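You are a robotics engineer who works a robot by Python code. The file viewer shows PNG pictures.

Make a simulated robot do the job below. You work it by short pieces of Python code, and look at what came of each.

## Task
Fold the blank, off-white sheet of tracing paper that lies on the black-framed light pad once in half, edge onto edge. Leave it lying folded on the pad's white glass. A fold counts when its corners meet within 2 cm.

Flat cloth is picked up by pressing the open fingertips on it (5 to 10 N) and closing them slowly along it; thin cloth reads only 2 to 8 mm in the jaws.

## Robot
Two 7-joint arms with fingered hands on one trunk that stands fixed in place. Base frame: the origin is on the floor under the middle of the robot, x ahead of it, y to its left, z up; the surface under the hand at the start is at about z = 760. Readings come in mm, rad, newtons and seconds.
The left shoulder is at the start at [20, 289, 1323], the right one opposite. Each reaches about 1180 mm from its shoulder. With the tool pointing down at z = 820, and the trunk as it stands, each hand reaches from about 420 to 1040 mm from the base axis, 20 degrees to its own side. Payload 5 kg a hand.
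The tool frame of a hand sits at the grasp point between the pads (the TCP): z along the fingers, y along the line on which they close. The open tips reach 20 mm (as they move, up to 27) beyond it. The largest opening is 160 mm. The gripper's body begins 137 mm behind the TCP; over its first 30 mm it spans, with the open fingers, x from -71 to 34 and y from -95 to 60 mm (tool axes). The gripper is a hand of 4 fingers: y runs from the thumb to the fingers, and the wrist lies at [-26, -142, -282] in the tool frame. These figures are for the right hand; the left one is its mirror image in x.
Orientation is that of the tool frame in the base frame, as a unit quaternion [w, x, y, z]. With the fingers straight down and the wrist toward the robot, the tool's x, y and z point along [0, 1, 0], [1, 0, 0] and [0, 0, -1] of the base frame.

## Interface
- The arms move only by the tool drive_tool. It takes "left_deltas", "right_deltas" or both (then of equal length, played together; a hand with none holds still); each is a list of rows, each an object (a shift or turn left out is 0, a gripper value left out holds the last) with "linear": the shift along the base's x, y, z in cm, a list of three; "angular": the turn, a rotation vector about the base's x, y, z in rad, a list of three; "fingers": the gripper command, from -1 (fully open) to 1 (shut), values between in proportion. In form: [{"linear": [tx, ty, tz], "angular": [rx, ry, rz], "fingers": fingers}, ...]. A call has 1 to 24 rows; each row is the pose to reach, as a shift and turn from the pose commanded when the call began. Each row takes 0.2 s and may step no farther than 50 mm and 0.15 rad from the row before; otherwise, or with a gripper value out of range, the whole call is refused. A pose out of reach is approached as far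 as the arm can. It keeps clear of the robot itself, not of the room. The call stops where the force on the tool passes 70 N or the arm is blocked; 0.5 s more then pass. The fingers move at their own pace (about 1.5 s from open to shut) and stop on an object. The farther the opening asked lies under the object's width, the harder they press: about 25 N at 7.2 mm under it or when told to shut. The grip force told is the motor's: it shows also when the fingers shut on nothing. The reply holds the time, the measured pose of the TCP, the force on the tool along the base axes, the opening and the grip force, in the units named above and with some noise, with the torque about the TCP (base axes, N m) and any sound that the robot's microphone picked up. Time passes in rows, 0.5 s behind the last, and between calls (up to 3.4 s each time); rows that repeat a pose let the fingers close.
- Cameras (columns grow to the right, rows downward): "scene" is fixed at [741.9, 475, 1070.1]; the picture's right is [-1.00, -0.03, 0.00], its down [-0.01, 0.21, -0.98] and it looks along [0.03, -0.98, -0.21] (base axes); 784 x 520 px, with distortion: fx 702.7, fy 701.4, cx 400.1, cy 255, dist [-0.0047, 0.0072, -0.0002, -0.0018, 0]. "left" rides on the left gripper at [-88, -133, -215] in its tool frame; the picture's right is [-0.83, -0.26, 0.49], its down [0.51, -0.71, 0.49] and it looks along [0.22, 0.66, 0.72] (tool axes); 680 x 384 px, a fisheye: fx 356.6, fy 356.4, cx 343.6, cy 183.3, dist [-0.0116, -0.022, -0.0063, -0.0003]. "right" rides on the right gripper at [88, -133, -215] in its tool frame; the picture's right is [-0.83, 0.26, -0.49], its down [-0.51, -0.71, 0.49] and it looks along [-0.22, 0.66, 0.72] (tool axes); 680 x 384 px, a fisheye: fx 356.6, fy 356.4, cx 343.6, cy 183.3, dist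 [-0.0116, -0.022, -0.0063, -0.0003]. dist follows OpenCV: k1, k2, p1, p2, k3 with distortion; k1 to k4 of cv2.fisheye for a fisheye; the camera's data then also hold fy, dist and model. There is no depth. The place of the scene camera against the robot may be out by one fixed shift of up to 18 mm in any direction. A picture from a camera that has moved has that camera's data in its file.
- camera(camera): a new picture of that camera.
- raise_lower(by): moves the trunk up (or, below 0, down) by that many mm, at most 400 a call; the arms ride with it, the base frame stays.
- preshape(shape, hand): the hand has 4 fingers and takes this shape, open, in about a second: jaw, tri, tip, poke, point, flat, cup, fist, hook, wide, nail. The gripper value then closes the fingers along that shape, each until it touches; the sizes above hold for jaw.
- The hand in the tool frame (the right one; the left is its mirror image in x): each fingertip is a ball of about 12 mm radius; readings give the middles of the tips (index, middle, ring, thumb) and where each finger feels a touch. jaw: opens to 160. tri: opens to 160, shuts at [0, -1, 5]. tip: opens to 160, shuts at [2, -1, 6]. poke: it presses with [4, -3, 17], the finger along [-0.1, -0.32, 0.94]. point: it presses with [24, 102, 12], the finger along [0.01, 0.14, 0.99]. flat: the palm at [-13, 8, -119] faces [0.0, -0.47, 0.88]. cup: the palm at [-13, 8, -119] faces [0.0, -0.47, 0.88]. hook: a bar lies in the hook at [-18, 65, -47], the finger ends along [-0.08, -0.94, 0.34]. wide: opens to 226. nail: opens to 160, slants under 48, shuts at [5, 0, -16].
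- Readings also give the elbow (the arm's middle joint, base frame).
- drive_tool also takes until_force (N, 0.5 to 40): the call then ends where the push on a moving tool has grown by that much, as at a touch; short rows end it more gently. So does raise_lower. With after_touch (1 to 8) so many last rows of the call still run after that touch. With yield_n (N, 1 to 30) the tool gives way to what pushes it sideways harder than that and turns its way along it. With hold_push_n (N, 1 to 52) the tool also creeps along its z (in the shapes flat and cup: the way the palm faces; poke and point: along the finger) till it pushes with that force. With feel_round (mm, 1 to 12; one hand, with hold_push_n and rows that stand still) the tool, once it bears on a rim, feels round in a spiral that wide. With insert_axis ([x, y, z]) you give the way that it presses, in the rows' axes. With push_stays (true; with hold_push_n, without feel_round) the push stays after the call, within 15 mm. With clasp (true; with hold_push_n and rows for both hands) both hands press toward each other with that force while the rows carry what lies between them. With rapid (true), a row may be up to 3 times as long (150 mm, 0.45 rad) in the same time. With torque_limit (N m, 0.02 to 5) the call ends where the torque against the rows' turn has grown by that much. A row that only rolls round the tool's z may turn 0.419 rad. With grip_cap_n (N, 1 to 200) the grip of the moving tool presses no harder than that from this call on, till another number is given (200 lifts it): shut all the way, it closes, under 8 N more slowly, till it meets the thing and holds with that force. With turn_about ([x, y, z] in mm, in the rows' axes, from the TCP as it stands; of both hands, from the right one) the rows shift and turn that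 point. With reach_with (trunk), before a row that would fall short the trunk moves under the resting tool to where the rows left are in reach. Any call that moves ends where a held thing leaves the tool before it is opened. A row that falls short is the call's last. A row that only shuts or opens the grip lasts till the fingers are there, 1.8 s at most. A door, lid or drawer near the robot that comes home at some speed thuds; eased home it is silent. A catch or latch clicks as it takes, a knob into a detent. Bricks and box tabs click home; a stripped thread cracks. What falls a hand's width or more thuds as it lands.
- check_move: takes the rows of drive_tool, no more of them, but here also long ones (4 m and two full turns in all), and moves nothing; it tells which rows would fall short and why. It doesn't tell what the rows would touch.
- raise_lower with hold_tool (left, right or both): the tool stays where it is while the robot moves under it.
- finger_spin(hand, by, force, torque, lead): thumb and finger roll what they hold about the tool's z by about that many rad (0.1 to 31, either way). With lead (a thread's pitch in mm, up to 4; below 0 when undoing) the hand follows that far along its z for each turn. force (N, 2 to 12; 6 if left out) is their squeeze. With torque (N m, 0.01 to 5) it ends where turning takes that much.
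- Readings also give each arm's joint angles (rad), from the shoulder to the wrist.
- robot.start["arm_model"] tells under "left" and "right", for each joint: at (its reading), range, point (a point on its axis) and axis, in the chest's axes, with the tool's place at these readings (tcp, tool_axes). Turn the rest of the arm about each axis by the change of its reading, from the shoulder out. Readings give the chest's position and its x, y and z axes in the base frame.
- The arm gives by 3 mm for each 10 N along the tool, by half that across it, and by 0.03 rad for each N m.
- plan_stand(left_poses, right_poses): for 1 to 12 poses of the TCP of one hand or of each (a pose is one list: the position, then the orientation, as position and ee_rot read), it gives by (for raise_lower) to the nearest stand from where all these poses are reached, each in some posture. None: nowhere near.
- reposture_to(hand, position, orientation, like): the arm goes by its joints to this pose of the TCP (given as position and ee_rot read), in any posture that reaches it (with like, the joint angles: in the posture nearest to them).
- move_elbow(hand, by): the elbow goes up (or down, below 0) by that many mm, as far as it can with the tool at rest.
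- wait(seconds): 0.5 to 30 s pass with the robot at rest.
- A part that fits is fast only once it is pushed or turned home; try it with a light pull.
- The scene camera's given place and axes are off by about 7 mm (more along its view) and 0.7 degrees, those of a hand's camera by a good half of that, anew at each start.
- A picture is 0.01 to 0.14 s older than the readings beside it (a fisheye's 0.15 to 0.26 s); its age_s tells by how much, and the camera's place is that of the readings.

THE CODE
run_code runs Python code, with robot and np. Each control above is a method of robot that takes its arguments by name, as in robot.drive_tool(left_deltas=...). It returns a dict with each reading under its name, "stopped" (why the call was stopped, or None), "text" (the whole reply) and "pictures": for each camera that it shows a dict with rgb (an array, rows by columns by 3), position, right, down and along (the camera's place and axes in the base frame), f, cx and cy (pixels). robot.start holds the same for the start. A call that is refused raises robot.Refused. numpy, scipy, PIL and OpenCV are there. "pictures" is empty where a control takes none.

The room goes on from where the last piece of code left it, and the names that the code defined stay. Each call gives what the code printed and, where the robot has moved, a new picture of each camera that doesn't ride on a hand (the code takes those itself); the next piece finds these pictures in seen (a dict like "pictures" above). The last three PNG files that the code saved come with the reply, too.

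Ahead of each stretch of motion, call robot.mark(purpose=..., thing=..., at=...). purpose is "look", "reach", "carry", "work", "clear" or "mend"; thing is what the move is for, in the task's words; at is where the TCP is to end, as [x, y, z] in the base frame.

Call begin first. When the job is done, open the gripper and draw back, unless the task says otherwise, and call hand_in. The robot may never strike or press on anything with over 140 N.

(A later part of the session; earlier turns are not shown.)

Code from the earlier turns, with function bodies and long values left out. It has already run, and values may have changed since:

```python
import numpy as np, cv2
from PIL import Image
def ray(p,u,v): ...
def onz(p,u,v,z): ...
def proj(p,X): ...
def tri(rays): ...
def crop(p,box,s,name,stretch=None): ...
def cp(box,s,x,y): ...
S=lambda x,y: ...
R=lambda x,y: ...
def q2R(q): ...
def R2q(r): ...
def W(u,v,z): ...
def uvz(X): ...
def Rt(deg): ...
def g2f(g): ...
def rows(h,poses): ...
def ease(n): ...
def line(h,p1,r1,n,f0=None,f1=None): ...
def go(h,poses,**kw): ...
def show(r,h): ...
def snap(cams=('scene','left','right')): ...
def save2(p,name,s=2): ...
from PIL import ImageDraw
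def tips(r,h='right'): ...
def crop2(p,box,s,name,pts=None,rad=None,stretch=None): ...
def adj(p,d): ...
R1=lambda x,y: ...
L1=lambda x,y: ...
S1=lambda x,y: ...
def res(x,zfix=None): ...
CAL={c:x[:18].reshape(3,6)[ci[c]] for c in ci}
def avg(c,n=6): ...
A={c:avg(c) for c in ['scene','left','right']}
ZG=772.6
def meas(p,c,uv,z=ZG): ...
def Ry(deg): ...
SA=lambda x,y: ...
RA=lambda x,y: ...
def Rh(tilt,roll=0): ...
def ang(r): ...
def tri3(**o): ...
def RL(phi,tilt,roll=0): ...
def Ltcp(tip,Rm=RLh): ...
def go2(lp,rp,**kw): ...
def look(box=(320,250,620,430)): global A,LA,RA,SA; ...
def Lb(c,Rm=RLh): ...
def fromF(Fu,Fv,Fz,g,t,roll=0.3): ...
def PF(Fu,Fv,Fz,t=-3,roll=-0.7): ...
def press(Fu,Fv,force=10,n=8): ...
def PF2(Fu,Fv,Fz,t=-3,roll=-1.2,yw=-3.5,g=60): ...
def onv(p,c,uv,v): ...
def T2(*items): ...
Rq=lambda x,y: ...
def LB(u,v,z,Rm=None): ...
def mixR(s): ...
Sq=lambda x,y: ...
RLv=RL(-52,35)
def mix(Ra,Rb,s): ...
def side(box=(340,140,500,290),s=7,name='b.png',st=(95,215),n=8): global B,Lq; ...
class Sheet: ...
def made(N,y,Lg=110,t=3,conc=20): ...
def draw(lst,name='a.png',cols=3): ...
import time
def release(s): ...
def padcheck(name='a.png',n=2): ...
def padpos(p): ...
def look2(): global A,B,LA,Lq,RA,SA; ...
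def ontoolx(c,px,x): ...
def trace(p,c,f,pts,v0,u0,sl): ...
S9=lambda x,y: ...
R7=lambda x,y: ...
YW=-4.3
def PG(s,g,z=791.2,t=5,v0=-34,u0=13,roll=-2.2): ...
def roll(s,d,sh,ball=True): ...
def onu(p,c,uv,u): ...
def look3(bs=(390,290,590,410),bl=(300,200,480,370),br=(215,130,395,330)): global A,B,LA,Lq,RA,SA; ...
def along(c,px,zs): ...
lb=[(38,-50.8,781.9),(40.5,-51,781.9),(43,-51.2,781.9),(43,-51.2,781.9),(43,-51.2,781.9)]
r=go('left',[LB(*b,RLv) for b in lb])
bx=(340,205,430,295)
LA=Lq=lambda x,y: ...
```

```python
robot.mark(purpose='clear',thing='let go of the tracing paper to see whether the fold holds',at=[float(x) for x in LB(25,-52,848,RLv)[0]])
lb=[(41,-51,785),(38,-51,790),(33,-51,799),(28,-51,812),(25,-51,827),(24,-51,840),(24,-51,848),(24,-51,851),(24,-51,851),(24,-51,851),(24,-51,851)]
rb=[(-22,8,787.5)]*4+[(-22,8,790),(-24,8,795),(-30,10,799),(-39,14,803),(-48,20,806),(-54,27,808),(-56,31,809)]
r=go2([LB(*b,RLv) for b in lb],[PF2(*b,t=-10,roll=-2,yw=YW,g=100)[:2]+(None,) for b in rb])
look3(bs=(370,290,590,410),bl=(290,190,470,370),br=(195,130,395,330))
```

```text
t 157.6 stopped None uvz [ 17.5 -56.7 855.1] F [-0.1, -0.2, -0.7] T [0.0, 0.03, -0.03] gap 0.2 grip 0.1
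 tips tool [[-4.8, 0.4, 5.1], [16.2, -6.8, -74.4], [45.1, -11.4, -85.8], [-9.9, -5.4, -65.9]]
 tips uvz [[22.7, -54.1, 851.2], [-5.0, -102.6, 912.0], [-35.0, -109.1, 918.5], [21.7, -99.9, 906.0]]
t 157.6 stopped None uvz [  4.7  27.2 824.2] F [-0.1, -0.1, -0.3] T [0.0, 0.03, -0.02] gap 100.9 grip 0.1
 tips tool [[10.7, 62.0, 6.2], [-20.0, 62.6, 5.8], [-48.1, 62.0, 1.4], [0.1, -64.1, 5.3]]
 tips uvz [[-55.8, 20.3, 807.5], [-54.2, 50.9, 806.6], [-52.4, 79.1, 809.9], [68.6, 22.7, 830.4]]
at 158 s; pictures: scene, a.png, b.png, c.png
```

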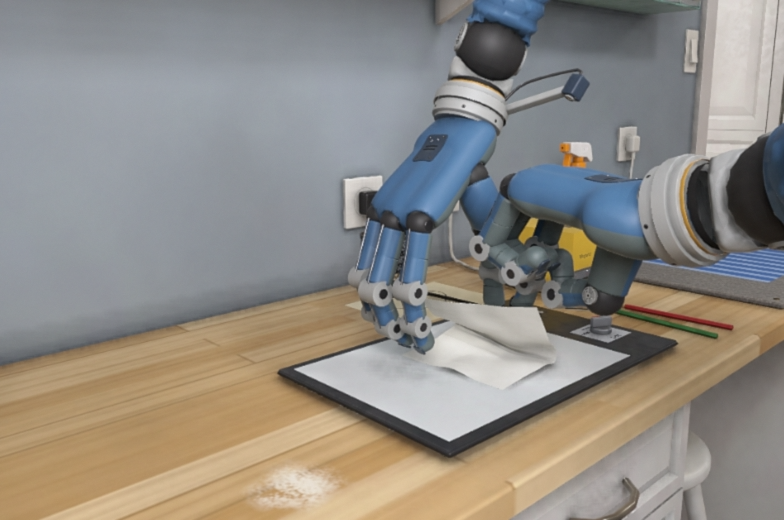

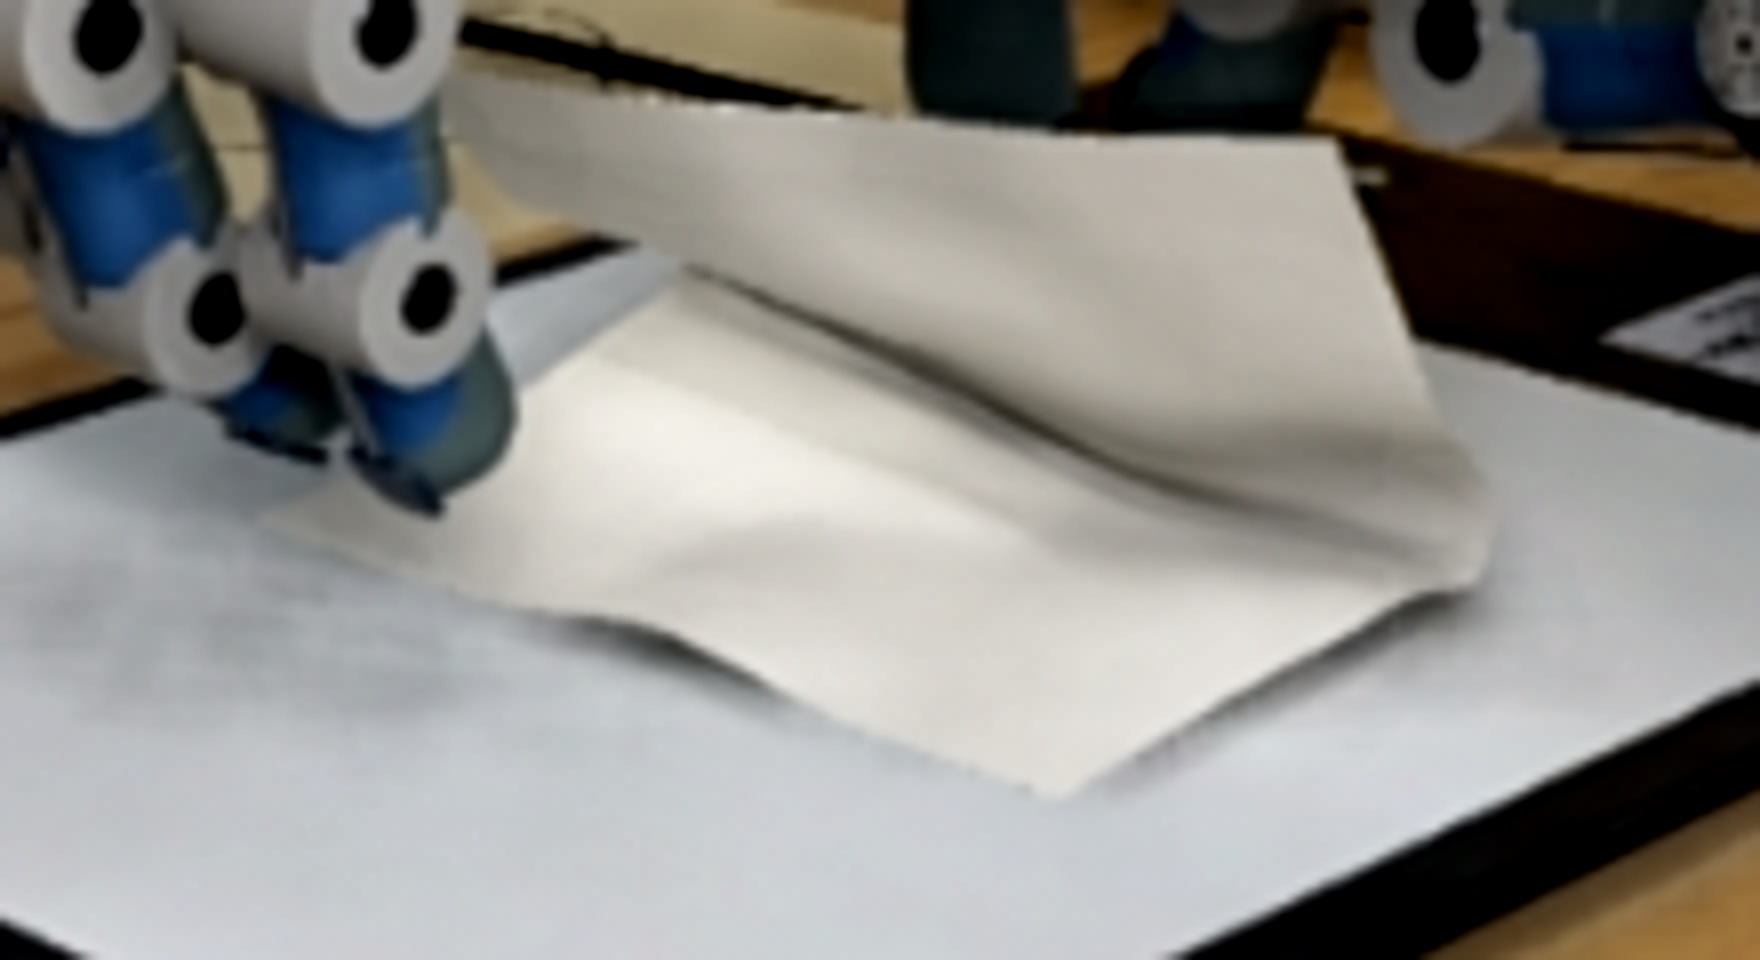

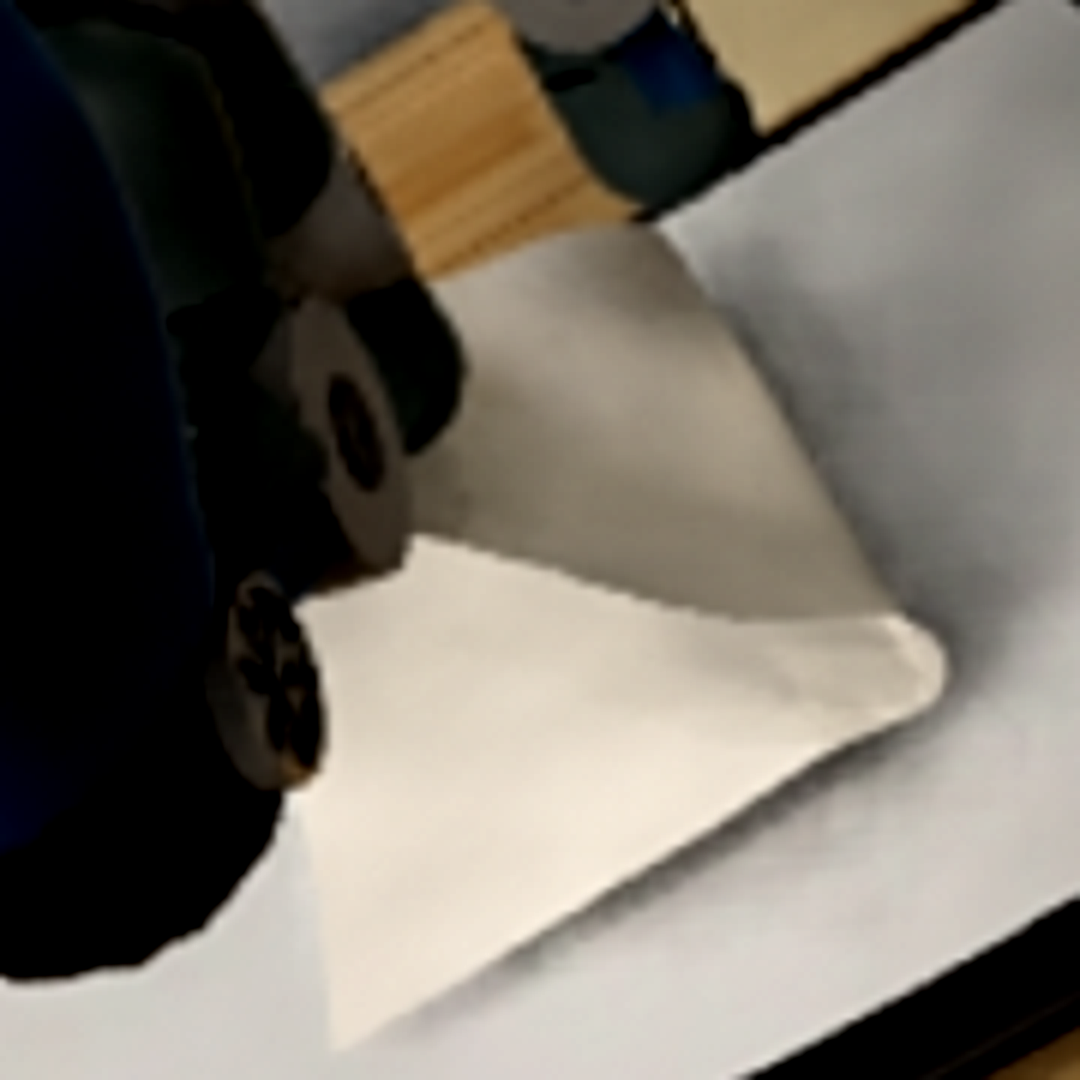

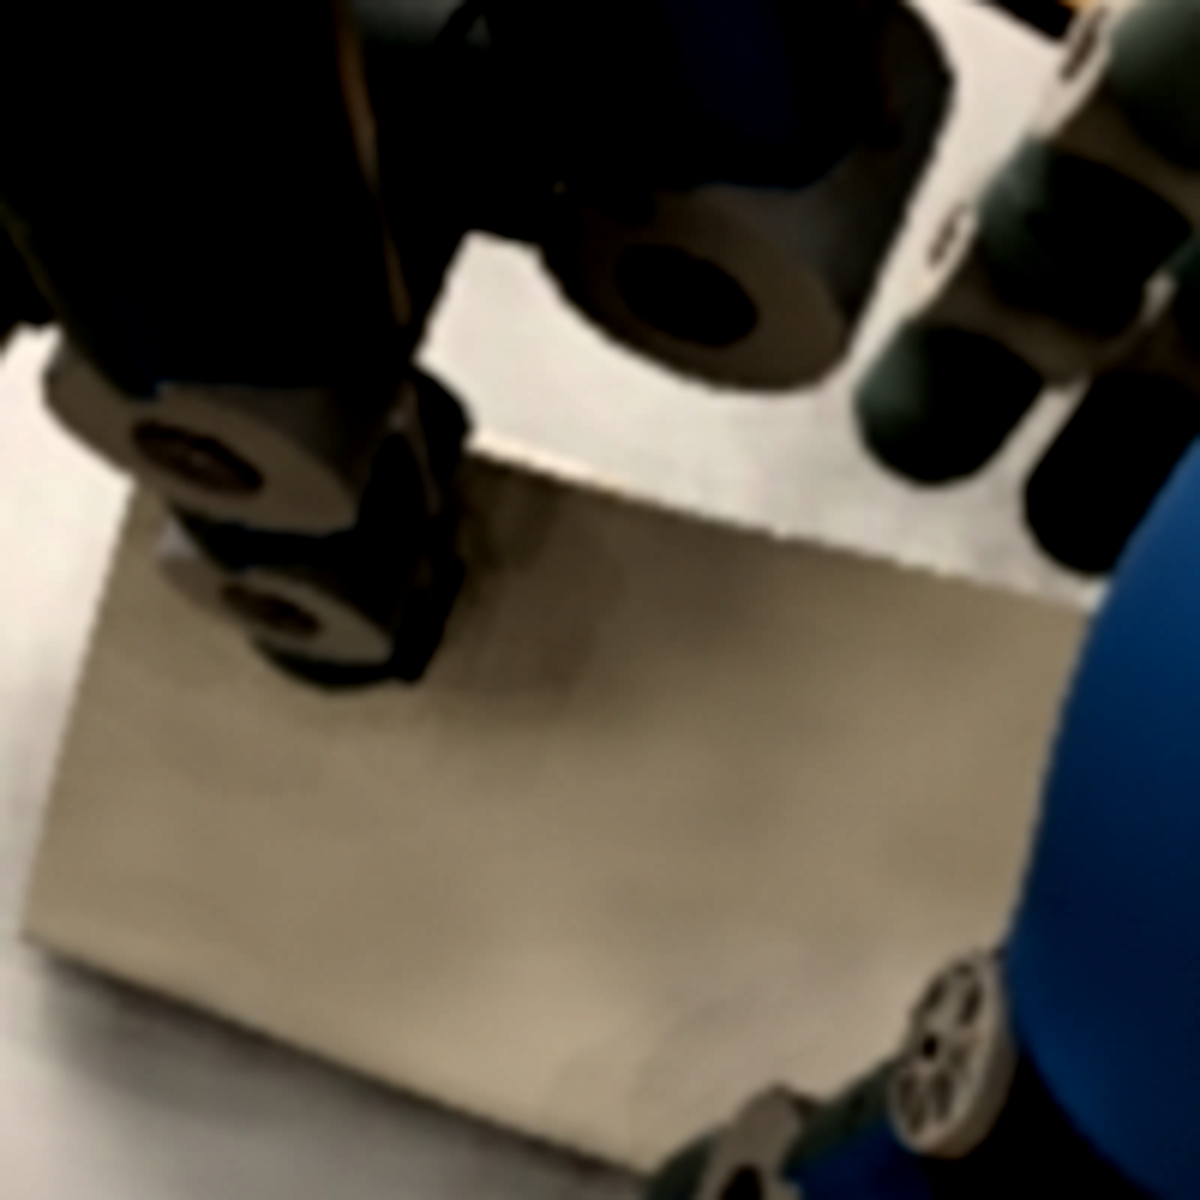

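```python
print('top near corner',[onv(A['scene'],'scene',SA(1335,140),v).round(0).tolist() for v in (-80,-75,-70)])
print('bottom near corner',tri3(scene=(1060,797),left=(333,1052)))
print('bottom far corner',uvz(meas(A['scene'],'scene',SA(258,515),ZG+1)))
print('apex near',tri3(scene=(1490,540),left=(945,670),right=(22,935)))
print('top'); trace(A['left'],'left',LA,[(415,535),(520,562),(620,592),(720,618),(800,620),(890,614),(930,640),(945,675),(925,707),(860,738),(760,795),(600,895),(333,1052)],-73,0,-.02)
L=[]
for lab,rs in [('now',[119,0,0,-18]),('a',[119,61,-12,-18]),('a2',[119,61,0,-18]),('b',[119,61,56,-18]),('c',[119,23,61,-18]),('c0',[119,0,61,-18]),('d',[119,85,-20,-18]),('e',[110,75,-12,-18]),('f',[119,40,0,-18]),('g',[119,23,-12,40]),('h',[119,61,30,-18]),('i',[105,70,56,-18])]:
    s=made(12,56,Lg=72,t=1.5); s.rest[:]=0; s.rest[5:9]=np.radians(rs); g=s.free(); X=s.pos(); L.append((f'{lab} {rs} gap {g.round(0)} top {X[:,1].max():.0f}',X))
draw(L,cols=4)
```

```text
top near corner [[10.0, -80.0, 854.0], [18.0, -75.0, 852.0], [25.0, -70.0, 849.0]]
bottom near corner (array([-31. , -69.6, 772.6]), [0.7, 0.7])
bottom far corner [-35.1  75.3 773.6]
apex near (array([ 66. , -68.9, 781. ]), [1.2, 2.6, 3.5])
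top
[ 24.6 -73.5  68.4] 0.0
[ 32.9 -73.7  58.1] 13.2
[ 40.6 -73.8  47.4] 26.4
[ 48.8 -74.   36.8] 39.8
[ 56.9 -74.1  30.4] 50.1
[ 66.6 -74.3  24. ] 61.8
[ 69.1 -74.4  17.2] 69.0
[ 68.4 -74.4  11. ] 75.2
[ 64.  -74.3   8.1] 80.5
[ 54.9 -74.1   9.1] 89.7
[ 40.  -73.8   9.1] 104.6
[ 14.9 -73.3   7.1] 129.8
[-29.5 -72.4   3.1] 174.4
at 158 s; pictures: a.png
```

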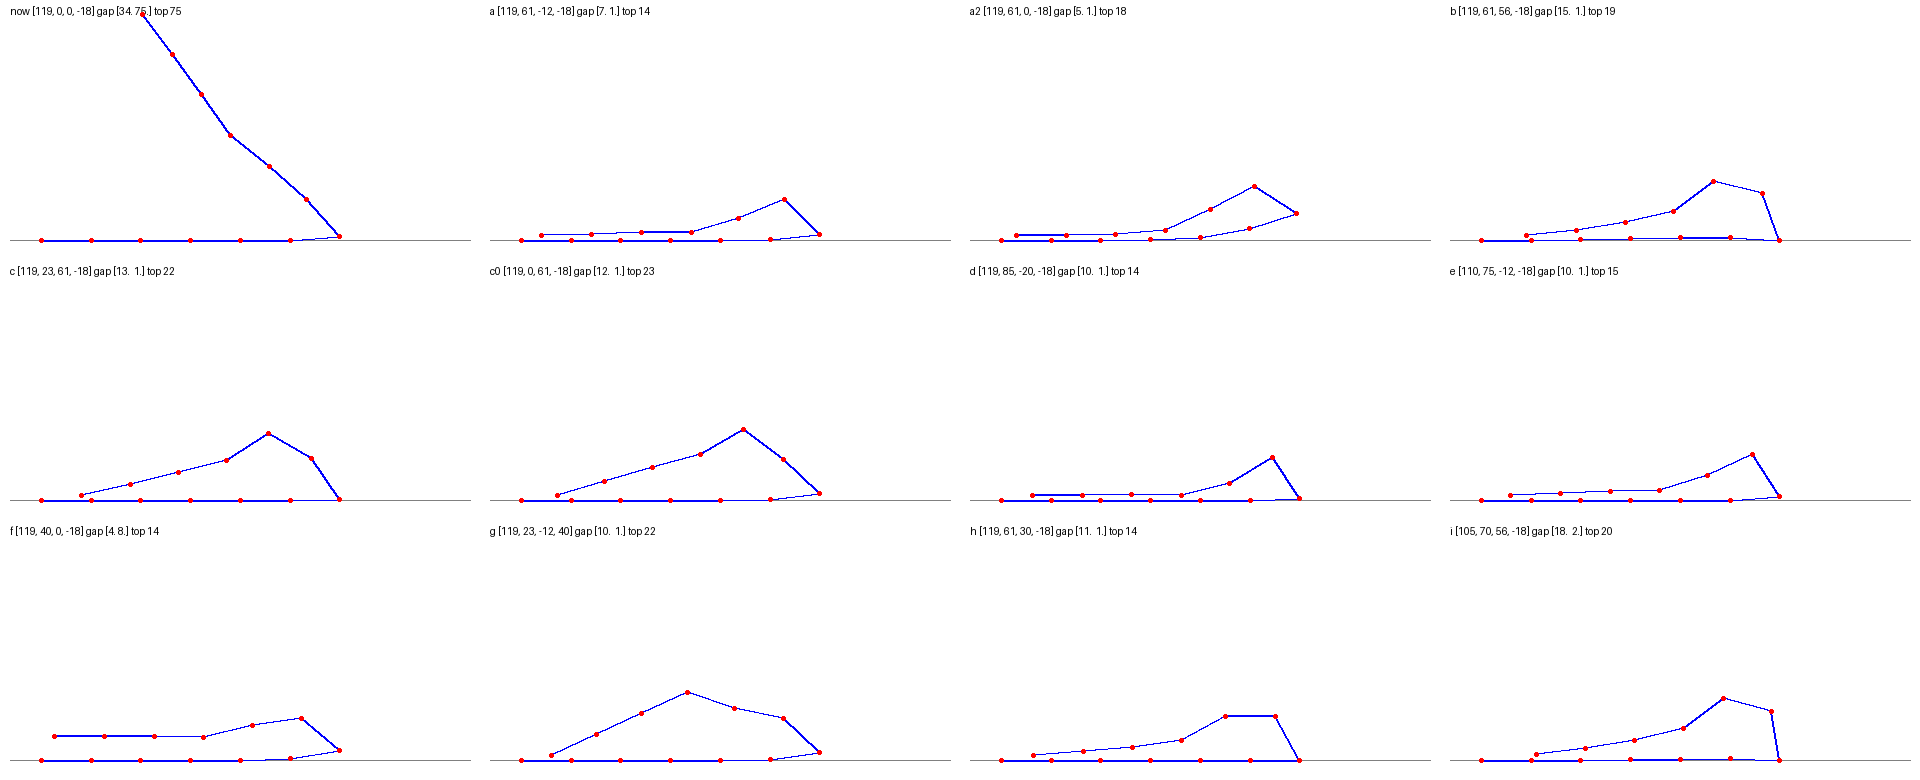

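```python
import scipy.sparse as sp, scipy.linalg as sla, copy
class S3:
    def __init__(s,ni=13,nj=10,y=56,yd=None,Lg=80.,t=1.2,ks=1.,diag=0):
        s.ni,s.nj=ni,nj; s.h=199/(ni-1); s.hv=149/(nj-1); s.t=t; s.ks=ks; s.c=(ni-1)//2
        I,J=np.meshgrid(np.arange(ni),np.arange(nj),indexing='ij'); s.I=I.ravel(); s.J=J.ravel()
        s.M=np.stack([(s.I-s.c)*s.h,s.J*s.hv-74.5],1); id_=lambda i,j:i*nj+j; T=[]
        for i in range(ni-1):
            for j in range(nj-1):
                a,b,c,d=id_(i,j),id_(i+1,j),id_(i+1,j+1),id_(i,j+1)
                T+= [(a,b,c),(a,c,d)] if (diag==0 or (diag==2 and (i+j)%2)) else [(a,b,d),(b,c,d)]
        s.T=np.array(T); E={}
        for tr in T:
            for k in range(3): E.setdefault(tuple(sorted((tr[k],tr[(k+1)%3]))),[]).append((tr[k],tr[(k+1)%3],tr[(k+2)%3]))
        s.E=np.array(list(E)); s.L=np.linalg.norm(s.M[s.E[:,0]]-s.M[s.E[:,1]],axis=1)
        s.H=np.array([(v[0][0],v[0][1],v[0][2],v[1][2]) for v in E.values() if len(v)==2])
        le=np.linalg.norm(s.M[s.H[:,0]]-s.M[s.H[:,1]],axis=1); s.w=le**2/(s.h*s.hv)*s.h/s.hv
        s.isd=(s.I[s.H[:,0]]!=s.I[s.H[:,1]])&(s.J[s.H[:,0]]!=s.J[s.H[:,1]])
        s.line=np.where(s.I[s.H[:,0]]==s.I[s.H[:,1]],s.I[s.H[:,0]]-s.c,99); s.hv_=(s.M[s.H[:,0],1]+s.M[s.H[:,1],1])/2
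        s.y=np.radians(np.where(s.isd,yd or y,y)); s.rest=np.zeros(len(s.H))
        wt=np.where((s.I==0)|(s.I==ni-1),.5,1)*np.where((s.J==0)|(s.J==nj-1),.5,1); s.g=wt*s.h**2/Lg**3
        a=np.radians(50); m=s.M[:,0]
        s.X=np.stack([np.where(m<0,m,-m*np.cos(a)),s.M[:,1],np.where(m<0,0,m*np.sin(a))],1)
        s.th=np.where(s.line==0,np.pi-a,0.); s.pins=[]; s.balls=[]; s.low=s.T[(s.I[s.T]<=s.c).all(1)]; s.up=np.nonzero(s.I>s.c)[0]
        bb=[(i/4,j/4,1-(i+j)/4) for i in range(5) for j in range(5-i)]; s.BB=np.array(bb)
    def bend(s,X,jac):
        x0,x1,x2,x3=[X[s.H[:,k]] for k in range(4)]; e=x1-x0; le=np.linalg.norm(e,axis=1)[:,None]
        n1=np.cross(e,x2-x0); n2=np.cross(x3-x0,e)
        th=-np.arctan2((np.cross(n1,n2)*e/le).sum(1),(n1*n2).sum(1)); th=s.th+(th-s.th+np.pi)%(2*np.pi)-np.pi
        if not jac: return th,None
        a1=n1/(n1*n1).sum(1)[:,None]*le; a2=n2/(n2*n2).sum(1)[:,None]*le
        t1=((x2-x0)*e).sum(1)[:,None]/le**2; t2=((x3-x0)*e).sum(1)[:,None]/le**2
        return th,np.stack([-(1-t1)*a1-(1-t2)*a2,-t1*a1-t2*a2,a1,a2],1)
    def bary(s,m):
        P=s.M[s.T]; v0=P[:,0]-P[:,2]; v1=P[:,1]-P[:,2]; q=np.array(m)-P[:,2]; D=v0[:,0]*v1[:,1]-v0[:,1]*v1[:,0]
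        a=(q[:,0]*v1[:,1]-q[:,1]*v1[:,0])/D; b=(v0[:,0]*q[:,1]-v0[:,1]*q[:,0])/D; W_=np.stack([a,b,1-a-b],1); k=np.argmax(W_.min(1)); return s.T[k],W_[k]
    def at(s,m): n,w=s.bary(m); return w@s.X[n]
    def terms(s,X,jac):
        R=[]; K=.3
        def add(r,n,g): R.append((r,n,g))
        d=X[s.E[:,1]]-X[s.E[:,0]]; l=np.linalg.norm(d,axis=1); k=np.sqrt(s.ks); u=d/l[:,None]*k
        add(k*(l-s.L),s.E,np.stack([-u,u],1)); k=np.sqrt(K); ez=np.array([0,0,1.])
        n=np.nonzero(X[:,2]<0)[0]; add(k*X[n,2],n[:,None],np.tile(k*ez,(len(n),1,1)))
        P=X[s.low]; v0=P[:,0,:2]-P[:,2,:2]; v1=P[:,1,:2]-P[:,2,:2]; D=v0[:,0]*v1[:,1]-v0[:,1]*v1[:,0]; D=np.where(np.abs(D)<1e-6,1e-6,D)
        q=X[s.up,None,:2]-P[None,:,2,:2]; a=(q[...,0]*v1[:,1]-q[...,1]*v1[:,0])/D; b=(v0[:,0]*q[...,1]-v0[:,1]*q[...,0])/D
        W_=np.stack([a,b,1-a-b],2); sc=np.where(D>40,W_.min(2),-9); kk=sc.argmax(1); ii=np.arange(len(s.up)); w=W_[ii,kk]
        N=np.cross(P[kk,0]-P[kk,2],P[kk,1]-P[kk,2]); N/=np.linalg.norm(N,axis=1)[:,None]
        gap=(X[s.up,2]-(w*P[kk,:,2]).sum(1))*N[:,2]-s.t; ok=(gap<0)&(gap>-8)&(sc[ii,kk]>-.5)
        add(k*gap[ok],np.c_[s.up[ok],s.low[kk[ok]]],k*np.concatenate([N[ok,None],-w[ok,:,None]*N[ok,None]],1))
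        for n,w,tg in s.pins:
            p=w@X[n]
            for ax in range(3):
                if tg[ax] is not None: g=np.zeros((1,3,3)); g[0,:,ax]=w*k; add(np.array([k*(p[ax]-tg[ax])]),n[None],g)
        for c in s.balls:
            c=np.array(c); tt=s.T[np.linalg.norm(X[s.T].mean(1)-c,axis=1)<27]
            if len(tt):
                Q=np.einsum('bk,tkx->tbx',s.BB,X[tt])-c; dd=np.linalg.norm(Q,axis=2); ti,bi=np.nonzero(dd<12); k2=k*.5
                add(k2*(dd[ti,bi]-12),tt[ti],k2*s.BB[bi][:,:,None]*(Q[ti,bi]/dd[ti,bi,None])[:,None])
        th,G=s.bend(X,jac); e=th-s.rest; a=np.abs(e)
        En=sum(.5*(r**2).sum() for r,_,_ in R)+(s.w*np.where(a<s.y,.5*e**2,s.y*(a-.5*s.y))).sum()+s.g@X[:,2]
        if not jac: return En
        ww=np.sqrt(s.w*np.minimum(1,s.y/np.maximum(a,1e-9))); add(ww*e,s.H,G*ww[:,None,None])
        rr=[];cc=[];vv=[];r0=0
        for r,n,g in R:
            if len(r)==0: continue
            rr.append(np.repeat(np.arange(len(r))+r0,n.shape[1]*3)); cc.append((n[:,:,None]*3+np.arange(3)).ravel()); vv.append(g.ravel()); r0+=len(r)
        Jm=sp.csr_matrix((np.concatenate(vv),(np.concatenate(rr),np.concatenate(cc))),shape=(r0,X.size)); r=np.concatenate([r for r,_,_ in R])
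        g=Jm.T@r; g[2::3]+=s.g
        return En,g,(Jm.T@Jm).toarray()
    def step(s,it=40,tol=2e-5):
        lam=1e-4
        for _ in range(it):
            En,g,Hs=s.terms(s.X,True)
            for _ in range(8):
                try: dx=-sla.cho_solve(sla.cho_factor(Hs+lam*np.eye(len(g)),check_finite=False),g,check_finite=False).reshape(-1,3)
                except Exception: lam*=5; continue
                m=np.abs(dx).max(); dx*=min(1,3/max(m,1e-9)); E2=s.terms(s.X+dx,False)
                if E2<En: break
                lam*=5
            else: break
            s.X=s.X+dx; s.th=s.bend(s.X,False)[0]; lam=max(lam/4,1e-6)
            if En-E2<tol and lam<2e-5: break
        e=s.th-s.rest; s.rest+=np.sign(e)*np.maximum(np.abs(e)-s.y,0)
    def pin(s,m,tg): n,w=s.bary(m); return (n,w,tg)
    def corners(s):
        nj=s.nj; return [(s.X[-nj+j]-s.X[j]).round(0).tolist() for j in (0,nj-1)]
    def free(s,n=4):
        s.pins=[]; s.balls=[]
        for _ in range(n): s.step(80,2e-6)
        return s.corners()
    def rests(s,k): return np.degrees(s.rest[s.line==k][np.argsort(s.hv_[s.line==k])]).round(0).astype(int).tolist()
def draw3(lst,name='a.png',cols=3):
    im=Image.new('RGB',(cols*560,((len(lst)+cols-1)//cols)*400),'white'); d=ImageDraw.Draw(im)
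    for k,(lab,s,X) in enumerate(lst):
        ox=(k%cols)*560+350; oy=(k//cols)*400+230; x=(X[:,0]*.9-X[:,1]*.43)*2.6+ox; dep=X[:,0]*.43+X[:,1]*.9; y=oy-(dep*.4+X[:,2]*.92)*2.6
        for tr in s.T[np.argsort(-(dep*.92-X[:,2]*.4)[s.T].mean(1))]:
            n=np.cross(X[tr[1]]-X[tr[0]],X[tr[2]]-X[tr[0]]); n/=np.linalg.norm(n); b=int(120+120*abs(n@[-.4,-.3,.86]))
            d.polygon([(x[i],y[i]) for i in tr],fill=(b,b,b-30) if s.I[tr].max()>s.c else (b-30,b,b),outline=(90,90,90))
        d.text((ox-340,oy-225),lab,fill='black')
    im.save(name)
t0=time.time()
s0_=S3(); s0_.rest[s0_.line==0]=np.radians(121); s0_.rest[s0_.line==3]=np.radians(-15); print(s0_.free(),time.time()-t0)
L=[('free',s0_,s0_.X.copy())]
s=copy.deepcopy(s0_); p=s.at((50,0))
for z in np.linspace(p[2],1.5,8): s.pins=[s.pin((50,-13),(None,None,z)),s.pin((50,17),(None,None,z))]; s.step()
s.step(80); L.append((f'pressed {s.corners()} apex {s.X[s.c*s.nj].round(0)}',s,s.X.copy())); print(time.time()-t0)
draw3(L)
```

```text
[[31.0, 1.0, 74.0], [36.0, 1.0, 76.0]] 0.08162498474121094
0.27454543113708496
at 158 s; pictures: a.png
```

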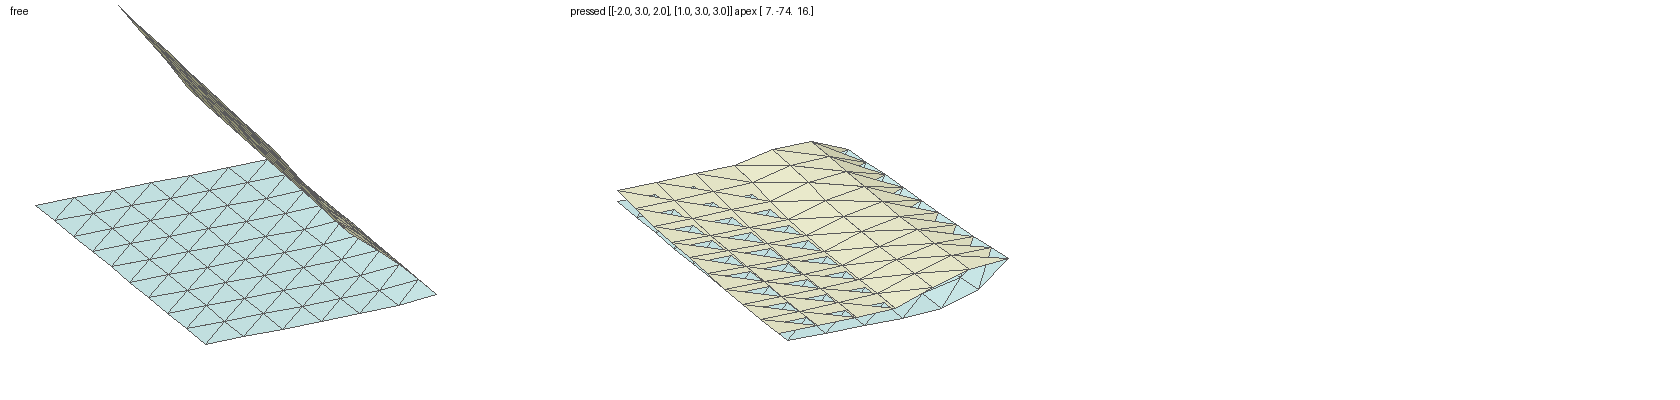

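```python
def fresh(**kw):
    s=S3(**kw); s.rest[s.line==0]=np.pi-np.radians(4)-s.y[s.line==0]; s.rest[s.line==round(50/s.h)]=np.radians(-15); s.free(); s.X[:,:2]-=s.at((0,0))[:2]; return s
def fixb(s,ms): return [s.pin(m,(m[0],m[1],0.)) for m in ms]
def dragop(s,d,v,sh,hold=None,pins=[(-93,-3),(-93,27)],n=10):
    base=fixb(s,pins); p=s.at((d,v)); hp=[s.pin(hold[0],(None,None,hold[1]))] if hold else []
    for z in np.linspace(p[2],1.3,7): s.pins=base+hp+[s.pin((d,v),(None,None,z))]; s.step()
    p=s.at((d,v))
    for x in np.linspace(p[0],-d+sh,n): s.pins=base+hp+[s.pin((d,v),(x,v,1.3))]; s.balls=[(x,v,13.2)]; s.step()
    return s
def lift(s,m):
    p=s.at(m); keep=[q for q in s.pins if q[2][2]==0.]; s.balls=[]
    for z in np.linspace(p[2],40,8): s.pins=keep+[s.pin(m,(None,None,z))]; s.step()
    return s.free()
t0=time.time(); L=[]
for kw in [dict(),dict(yd=35),dict(diag=1),dict(ni=17,nj=13,y=52,yd=36,Lg=85)]:
    s=fresh(**kw); c0=s.corners(); dragop(s,47,-50,23,hold=((99,-5),48)); L.append((f'{kw} {s.corners()}',s,s.X.copy()))
    c1=lift(s,(47,-50)); L.append((f'{c0} -> {c1}',s,s.X.copy())); print(kw,c0,c1)
    for k in range(4): print('   ',k,s.rests(k))
    print('    diag sets',np.degrees(s.rest[(s.line==99)&(np.abs(s.rest)>.05)]).round(0))
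draw3(L,cols=4); print(time.time()-t0)
```

```text
{} [[34.0, 1.0, 76.0], [38.0, 1.0, 78.0]] [[19.0, -0.0, 57.0], [22.0, -1.0, 64.0]]
    0 [120, 120, 120, 120, 120, 120, 120, 120, 120]
    1 [55, 37, 19, 2, 0, 0, 0, 0, 0]
    2 [0, 0, 0, 0, 0, 0, 0, 0, 0]
    3 [-15, -15, -15, -15, -15, -15, -15, -15, -15]
    diag sets []
{'yd': 35} [[34.0, 1.0, 76.0], [38.0, 1.0, 78.0]] [[19.0, -0.0, 57.0], [22.0, -1.0, 64.0]]
    0 [120, 120, 120, 120, 120, 120, 120, 120, 120]
    1 [55, 37, 19, 2, 0, 0, 0, 0, 0]
    2 [0, 0, 0, 0, 0, 0, 0, 0, 0]
    3 [-15, -15, -15, -15, -15, -15, -15, -15, -15]
    diag sets []
{'diag': 1} [[38.0, -1.0, 78.0], [34.0, -1.0, 76.0]] [[28.0, -2.0, 68.0], [24.0, -2.0, 68.0]]
    0 [120, 120, 120, 120, 120, 120, 120, 120, 120]
    1 [27, 16, 1, 0, 0, 0, 0, 0, 0]
    2 [0, 0, 0, 0, 0, 0, 0, 0, 0]
    3 [-15, -15, -15, -15, -15, -15, -15, -15, -15]
    diag sets []
{'ni': 17, 'nj': 13, 'y': 52, 'yd': 36, 'Lg': 85} [[32.0, 1.0, 74.0], [36.0, 1.0, 76.0]] [[23.0, 0.0, 63.0], [26.0, -0.0, 68.0]]
    0 [124, 124, 124, 124, 124, 124, 124, 124, 124, 124, 124, 124]
    1 [43, 29, 12, 0, 0, 0, 0, 0, 0, 0, 0, 0]
    2 [0, 0, 0, 0, 0, 0, 0, 0, 0, 0, 0, 0]
    3 [0, 0, 0, 0, 0, 0, 0, 0, 0, 0, 0, 0]
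    diag sets []
5.443496465682983
at 158 s; pictures: none, as the robot has not moved
```

```python
A=B={c:avg(c,16) for c in ['scene','left','right']}
bs=(415,292,565,372); crop2(A['scene'],bs,11,'a.png',stretch=(130,240)); S11=lambda x,y:cp(bs,11,x,y)
print('far top'); trace(A['scene'],'scene',SA,[(690,268),(640,243),(570,222),(510,198),(470,155),(445,120)],76,-35,.03)
print('far bot'); trace(A['scene'],'scene',SA,[(258,515),(520,388),(600,340),(680,282)],75,-35,.03)
# free edge by scene + right
for q in [(480,452),(780,535),(1085,612)]:
    X=np.array([meas(A['right'],'right',RA(*q),z) for z in np.arange(815,865,1.)]); px=proj(adj(A['scene'],CAL['scene']),X); x=(px[:,0]-370+.5)*8; y=(px[:,1]-290+.5)*8
    yy=np.interp(x,[450,650,900,1100,1335],[78,100,117,135,140]); k=np.argmin(np.abs(y-yy)); print('edge',uvz(X[k]))
for p in [(22,935),(250,1030),(450,1105),(640,1170)]:
    print([uvz(meas(A['right'],'right',RA(*p),z)).round(0).tolist() for z in (ZG+4,ZG+12)])
crop2(A['left'],(330,210,470,340),8,'b.png',stretch=(100,235))
```

```text
far top
[64.3 79.  15.6] 0.0
[51.9 78.6 22.6] 14.2
[35.1 78.1 29.9] 32.6
[21.1 77.7 37. ] 48.3
[11.9 77.4 45.8] 61.0
[ 6.3 77.2 52.6] 69.8
far bot
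[-35.4  75.    1.2] 0.0
[22.5 76.7  6.2] 58.1
[41.3 77.3  9.4] 77.2
[60.6 77.9 14.3] 97.1
edge [  1.1 -40.8 849. ]
edge [ -6.6  -4.8 846. ]
edge [-15.6  35.9 843. ]
[[62.0, -68.0, 777.0], [63.0, -68.0, 785.0]]
[[61.0, -35.0, 777.0], [62.0, -35.0, 785.0]]
[[60.0, -6.0, 777.0], [61.0, -7.0, 785.0]]
[[60.0, 22.0, 777.0], [60.0, 20.0, 785.0]]
at 158 s; pictures: a.png, b.png
```

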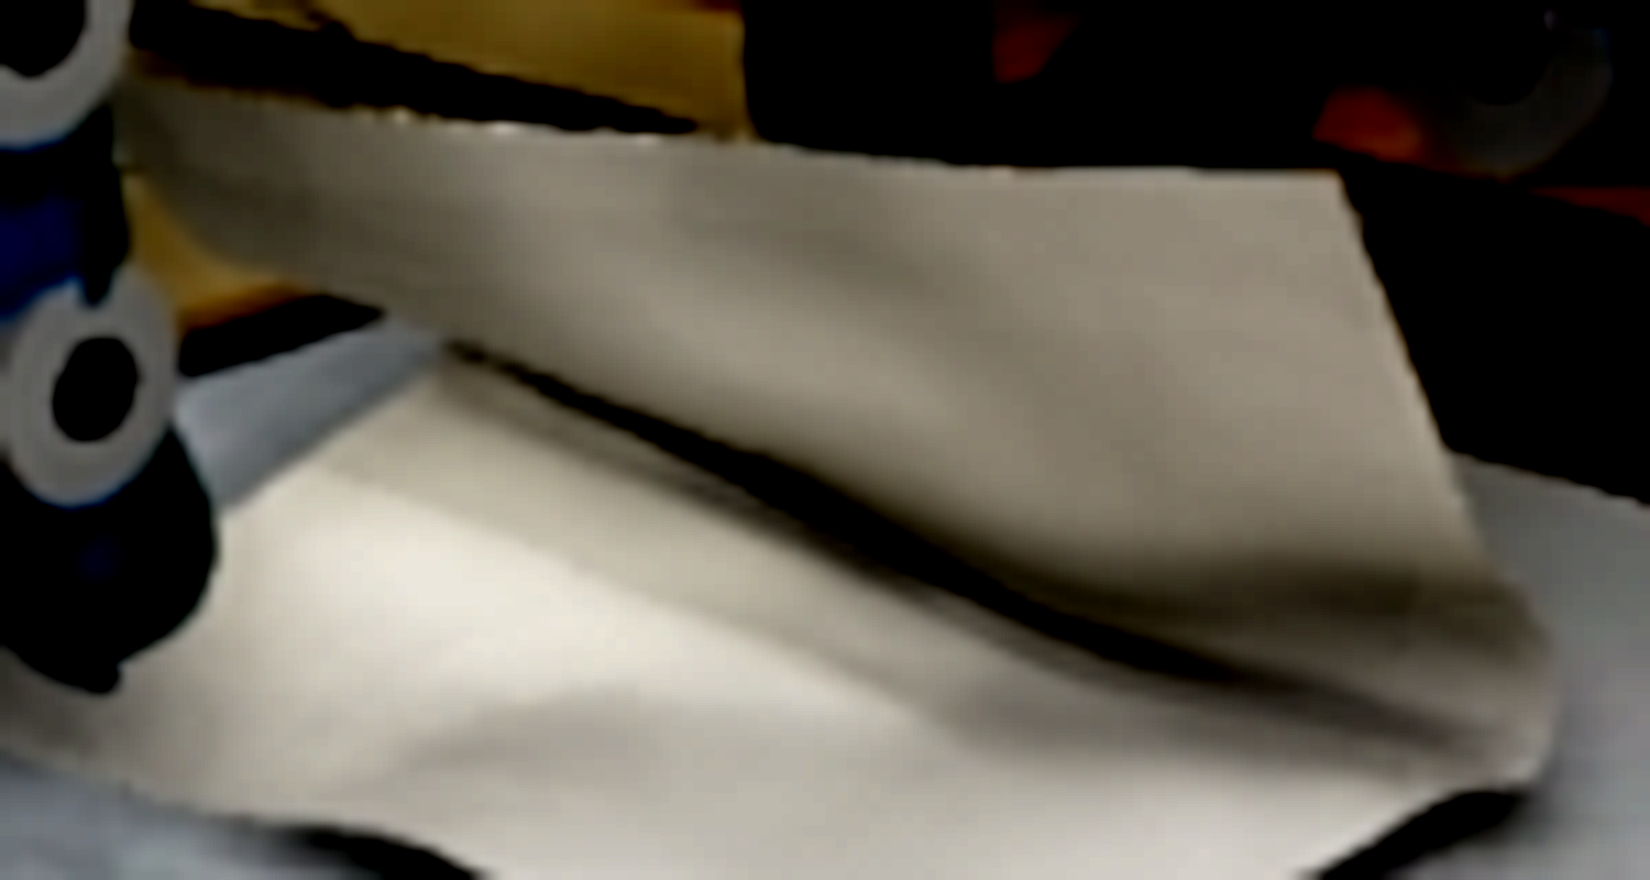

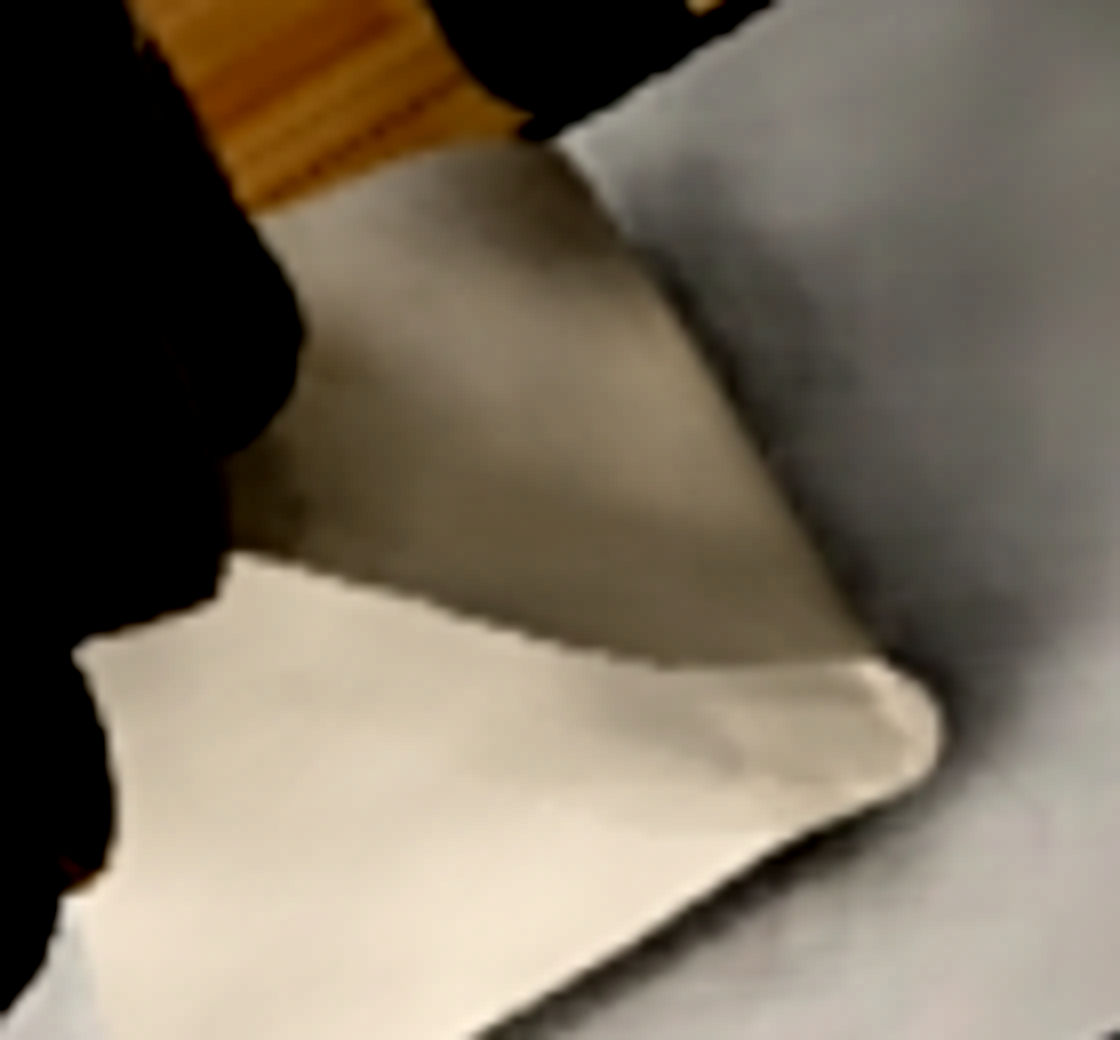

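```python
class S4(S3):
    k1=0.
    def terms(s,X,jac):
        if s.k1==0: return S3.terms(s,X,jac)
        w=s.w; s.w=w*(1-s.k1)
        try: out=S3.terms(s,X,jac)
        finally: s.w=w
        th,G=s.bend(X,jac); ww=np.sqrt(w*s.k1); e=.5*((ww*th)**2).sum()
        if not jac: return out+e
        Jm=sp.csr_matrix(((G*ww[:,None,None]).ravel(),(np.repeat(np.arange(len(th)),12),(s.H[:,:,None]*3+np.arange(3)).ravel())),shape=(len(th),X.size))
        return out[0]+e,out[1]+Jm.T@(ww*th),out[2]+(Jm.T@Jm).toarray()
def fresh(k1=0.,**kw):
    s=S4(**kw); s.k1=k1; s.rest[s.line==0]=np.pi-np.radians(4)-s.y[s.line==0]; s.rest[s.line==round(50/s.h)]=np.radians(-15); s.free(); s.X[:,:2]-=s.at((0,0))[:2]; return s
MODELS={'H1':dict(y=56,Lg=80),'H2':dict(y=32,k1=.18,Lg=80),'H1w':dict(y=42,Lg=130),'H2f':dict(ni=17,nj=13,y=28,k1=.16,Lg=90)}
def closed(s):
    p=s.at((50,0))
    for z in np.linspace(p[2],1.3,6): s.pins=[s.pin((50,v),(None,None,z)) for v in (-50,0,50)]; s.step()
    return s
def crossset(s,prof):
    # prof: {j: degrees, + = mountain}; start from nested closed shape
    ang_=np.zeros(s.nj-1)
    for j,a in prof.items(): ang_[j:]-=np.radians(a)
    ang_-=ang_.mean(); yv=np.r_[0,np.cumsum(np.cos(ang_))*s.hv]; zv=np.r_[0,np.cumsum(np.sin(ang_))*s.hv]; zv-=zv.min()
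    m=s.M[:,0]; s.X=np.stack([-np.abs(m),yv[s.J]-yv.mean(),zv[s.J]+np.where(m>0,1.5,0)],1); s.th=np.where(s.line==0,np.pi-.1,0.); s.th=s.bend(s.X,False)[0]
    al=(s.J[s.H[:,0]]==s.J[s.H[:,1]]); s.rest[al]=s.th[al]/(1-s.k1); return s
t0=time.time(); L=[]
for nm,kw in MODELS.items():
    b=fresh(**kw); print(nm,'free',b.corners()); c=b.nj//2
    s=copy.deepcopy(b); dragop(s,47,-50,23,hold=((99,-5),52)); print('   replay',lift(s,(47,-50)))
    for prof in [{c:20},{c:35},{c:55},{c-1:-20,c:60,c+1:-20},{c-1:-40,c:90,c+1:-40},{c:-45}]:
        s=crossset(copy.deepcopy(b),prof); g=s.free(6); print('  ',prof,g,'top',s.X[:,2].max().round(0))
        if nm in('H1','H2'): L.append((f'{nm} {prof} {g}',s,s.X.copy()))
draw3(L,cols=3); print(time.time()-t0)
```

```text
H1 free [[34.0, 1.0, 76.0], [38.0, 1.0, 78.0]]
   replay [[20.0, -0.0, 59.0], [23.0, -0.0, 65.0]]
   {5: 20} [[30.0, 2.0, 74.0], [33.0, 2.0, 73.0]] top 77.0
   {5: 35} [[25.0, 2.0, 70.0], [26.0, 2.0, 65.0]] top 75.0
   {5: 55} [[13.0, 3.0, 60.0], [15.0, 4.0, 48.0]] top 67.0
   {4: -20, 5: 60, 6: -20} [[8.0, 3.0, 49.0], [13.0, 4.0, 48.0]] top 57.0
   {4: -40, 5: 90, 6: -40} [[-2.0, 2.0, 8.0], [2.0, 3.0, 12.0]] top 19.0
   {5: -45} [[15.0, -0.0, 49.0], [30.0, -5.0, 68.0]] top 78.0
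H2 free [[35.0, 1.0, 77.0], [40.0, 1.0, 80.0]]
   replay [[15.0, -2.0, 46.0], [16.0, -2.0, 56.0]]
   {5: 20} [[33.0, 1.0, 76.0], [35.0, 1.0, 75.0]] top 79.0
   {5: 35} [[29.0, 2.0, 74.0], [29.0, 2.0, 69.0]] top 78.0
   {5: 55} [[23.0, 2.0, 70.0], [23.0, 3.0, 59.0]] top 76.0
   {4: -20, 5: 60, 6: -20} [[17.0, 3.0, 62.0], [22.0, 4.0, 61.0]] top 69.0
   {4: -40, 5: 90, 6: -40} [[-2.0, 2.0, 9.0], [2.0, 4.0, 12.0]] top 19.0
   {5: -45} [[19.0, -0.0, 55.0], [34.0, -4.0, 72.0]] top 82.0
H1w free [[35.0, 0.0, 75.0], [36.0, 0.0, 75.0]]
   replay [[21.0, -3.0, 56.0], [21.0, -3.0, 62.0]]
   {5: 20} [[31.0, 1.0, 73.0], [30.0, 1.0, 69.0]] top 74.0
   {5: 35} [[22.0, 1.0, 67.0], [21.0, 2.0, 57.0]] top 70.0
   {5: 55} [[-3.0, -1.0, 18.0], [1.0, 6.0, 11.0]] top 40.0
   {4: -20, 5: 60, 6: -20} [[-1.0, 1.0, 26.0], [3.0, 4.0, 22.0]] top 36.0
   {4: -40, 5: 90, 6: -40} [[-1.0, 1.0, 12.0], [1.0, 4.0, 15.0]] top 26.0
   {5: -45} [[7.0, -1.0, 34.0], [18.0, -7.0, 53.0]] top 69.0
H2f free [[34.0, 1.0, 76.0], [37.0, 1.0, 77.0]]
   replay [[19.0, -2.0, 55.0], [20.0, -2.0, 62.0]]
   {6: 20} [[31.0, 1.0, 74.0], [32.0, 1.0, 72.0]] top 76.0
   {6: 35} [[25.0, 2.0, 70.0], [25.0, 2.0, 64.0]] top 74.0
   {6: 55} [[14.0, 2.0, 61.0], [15.0, 4.0, 48.0]] top 68.0
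   {5: -20, 6: 60, 7: -20} [[12.0, 2.0, 56.0], [16.0, 3.0, 54.0]] top 62.0
   {5: -40, 6: 90, 7: -40} [[-2.0, 2.0, 16.0], [2.0, 3.0, 19.0]] top 24.0
   {6: -45} [[14.0, 6.0, 47.0], [28.0, 4.0, 68.0]] top 69.0
17.33055019378662
at 158 s; pictures: a.png
```

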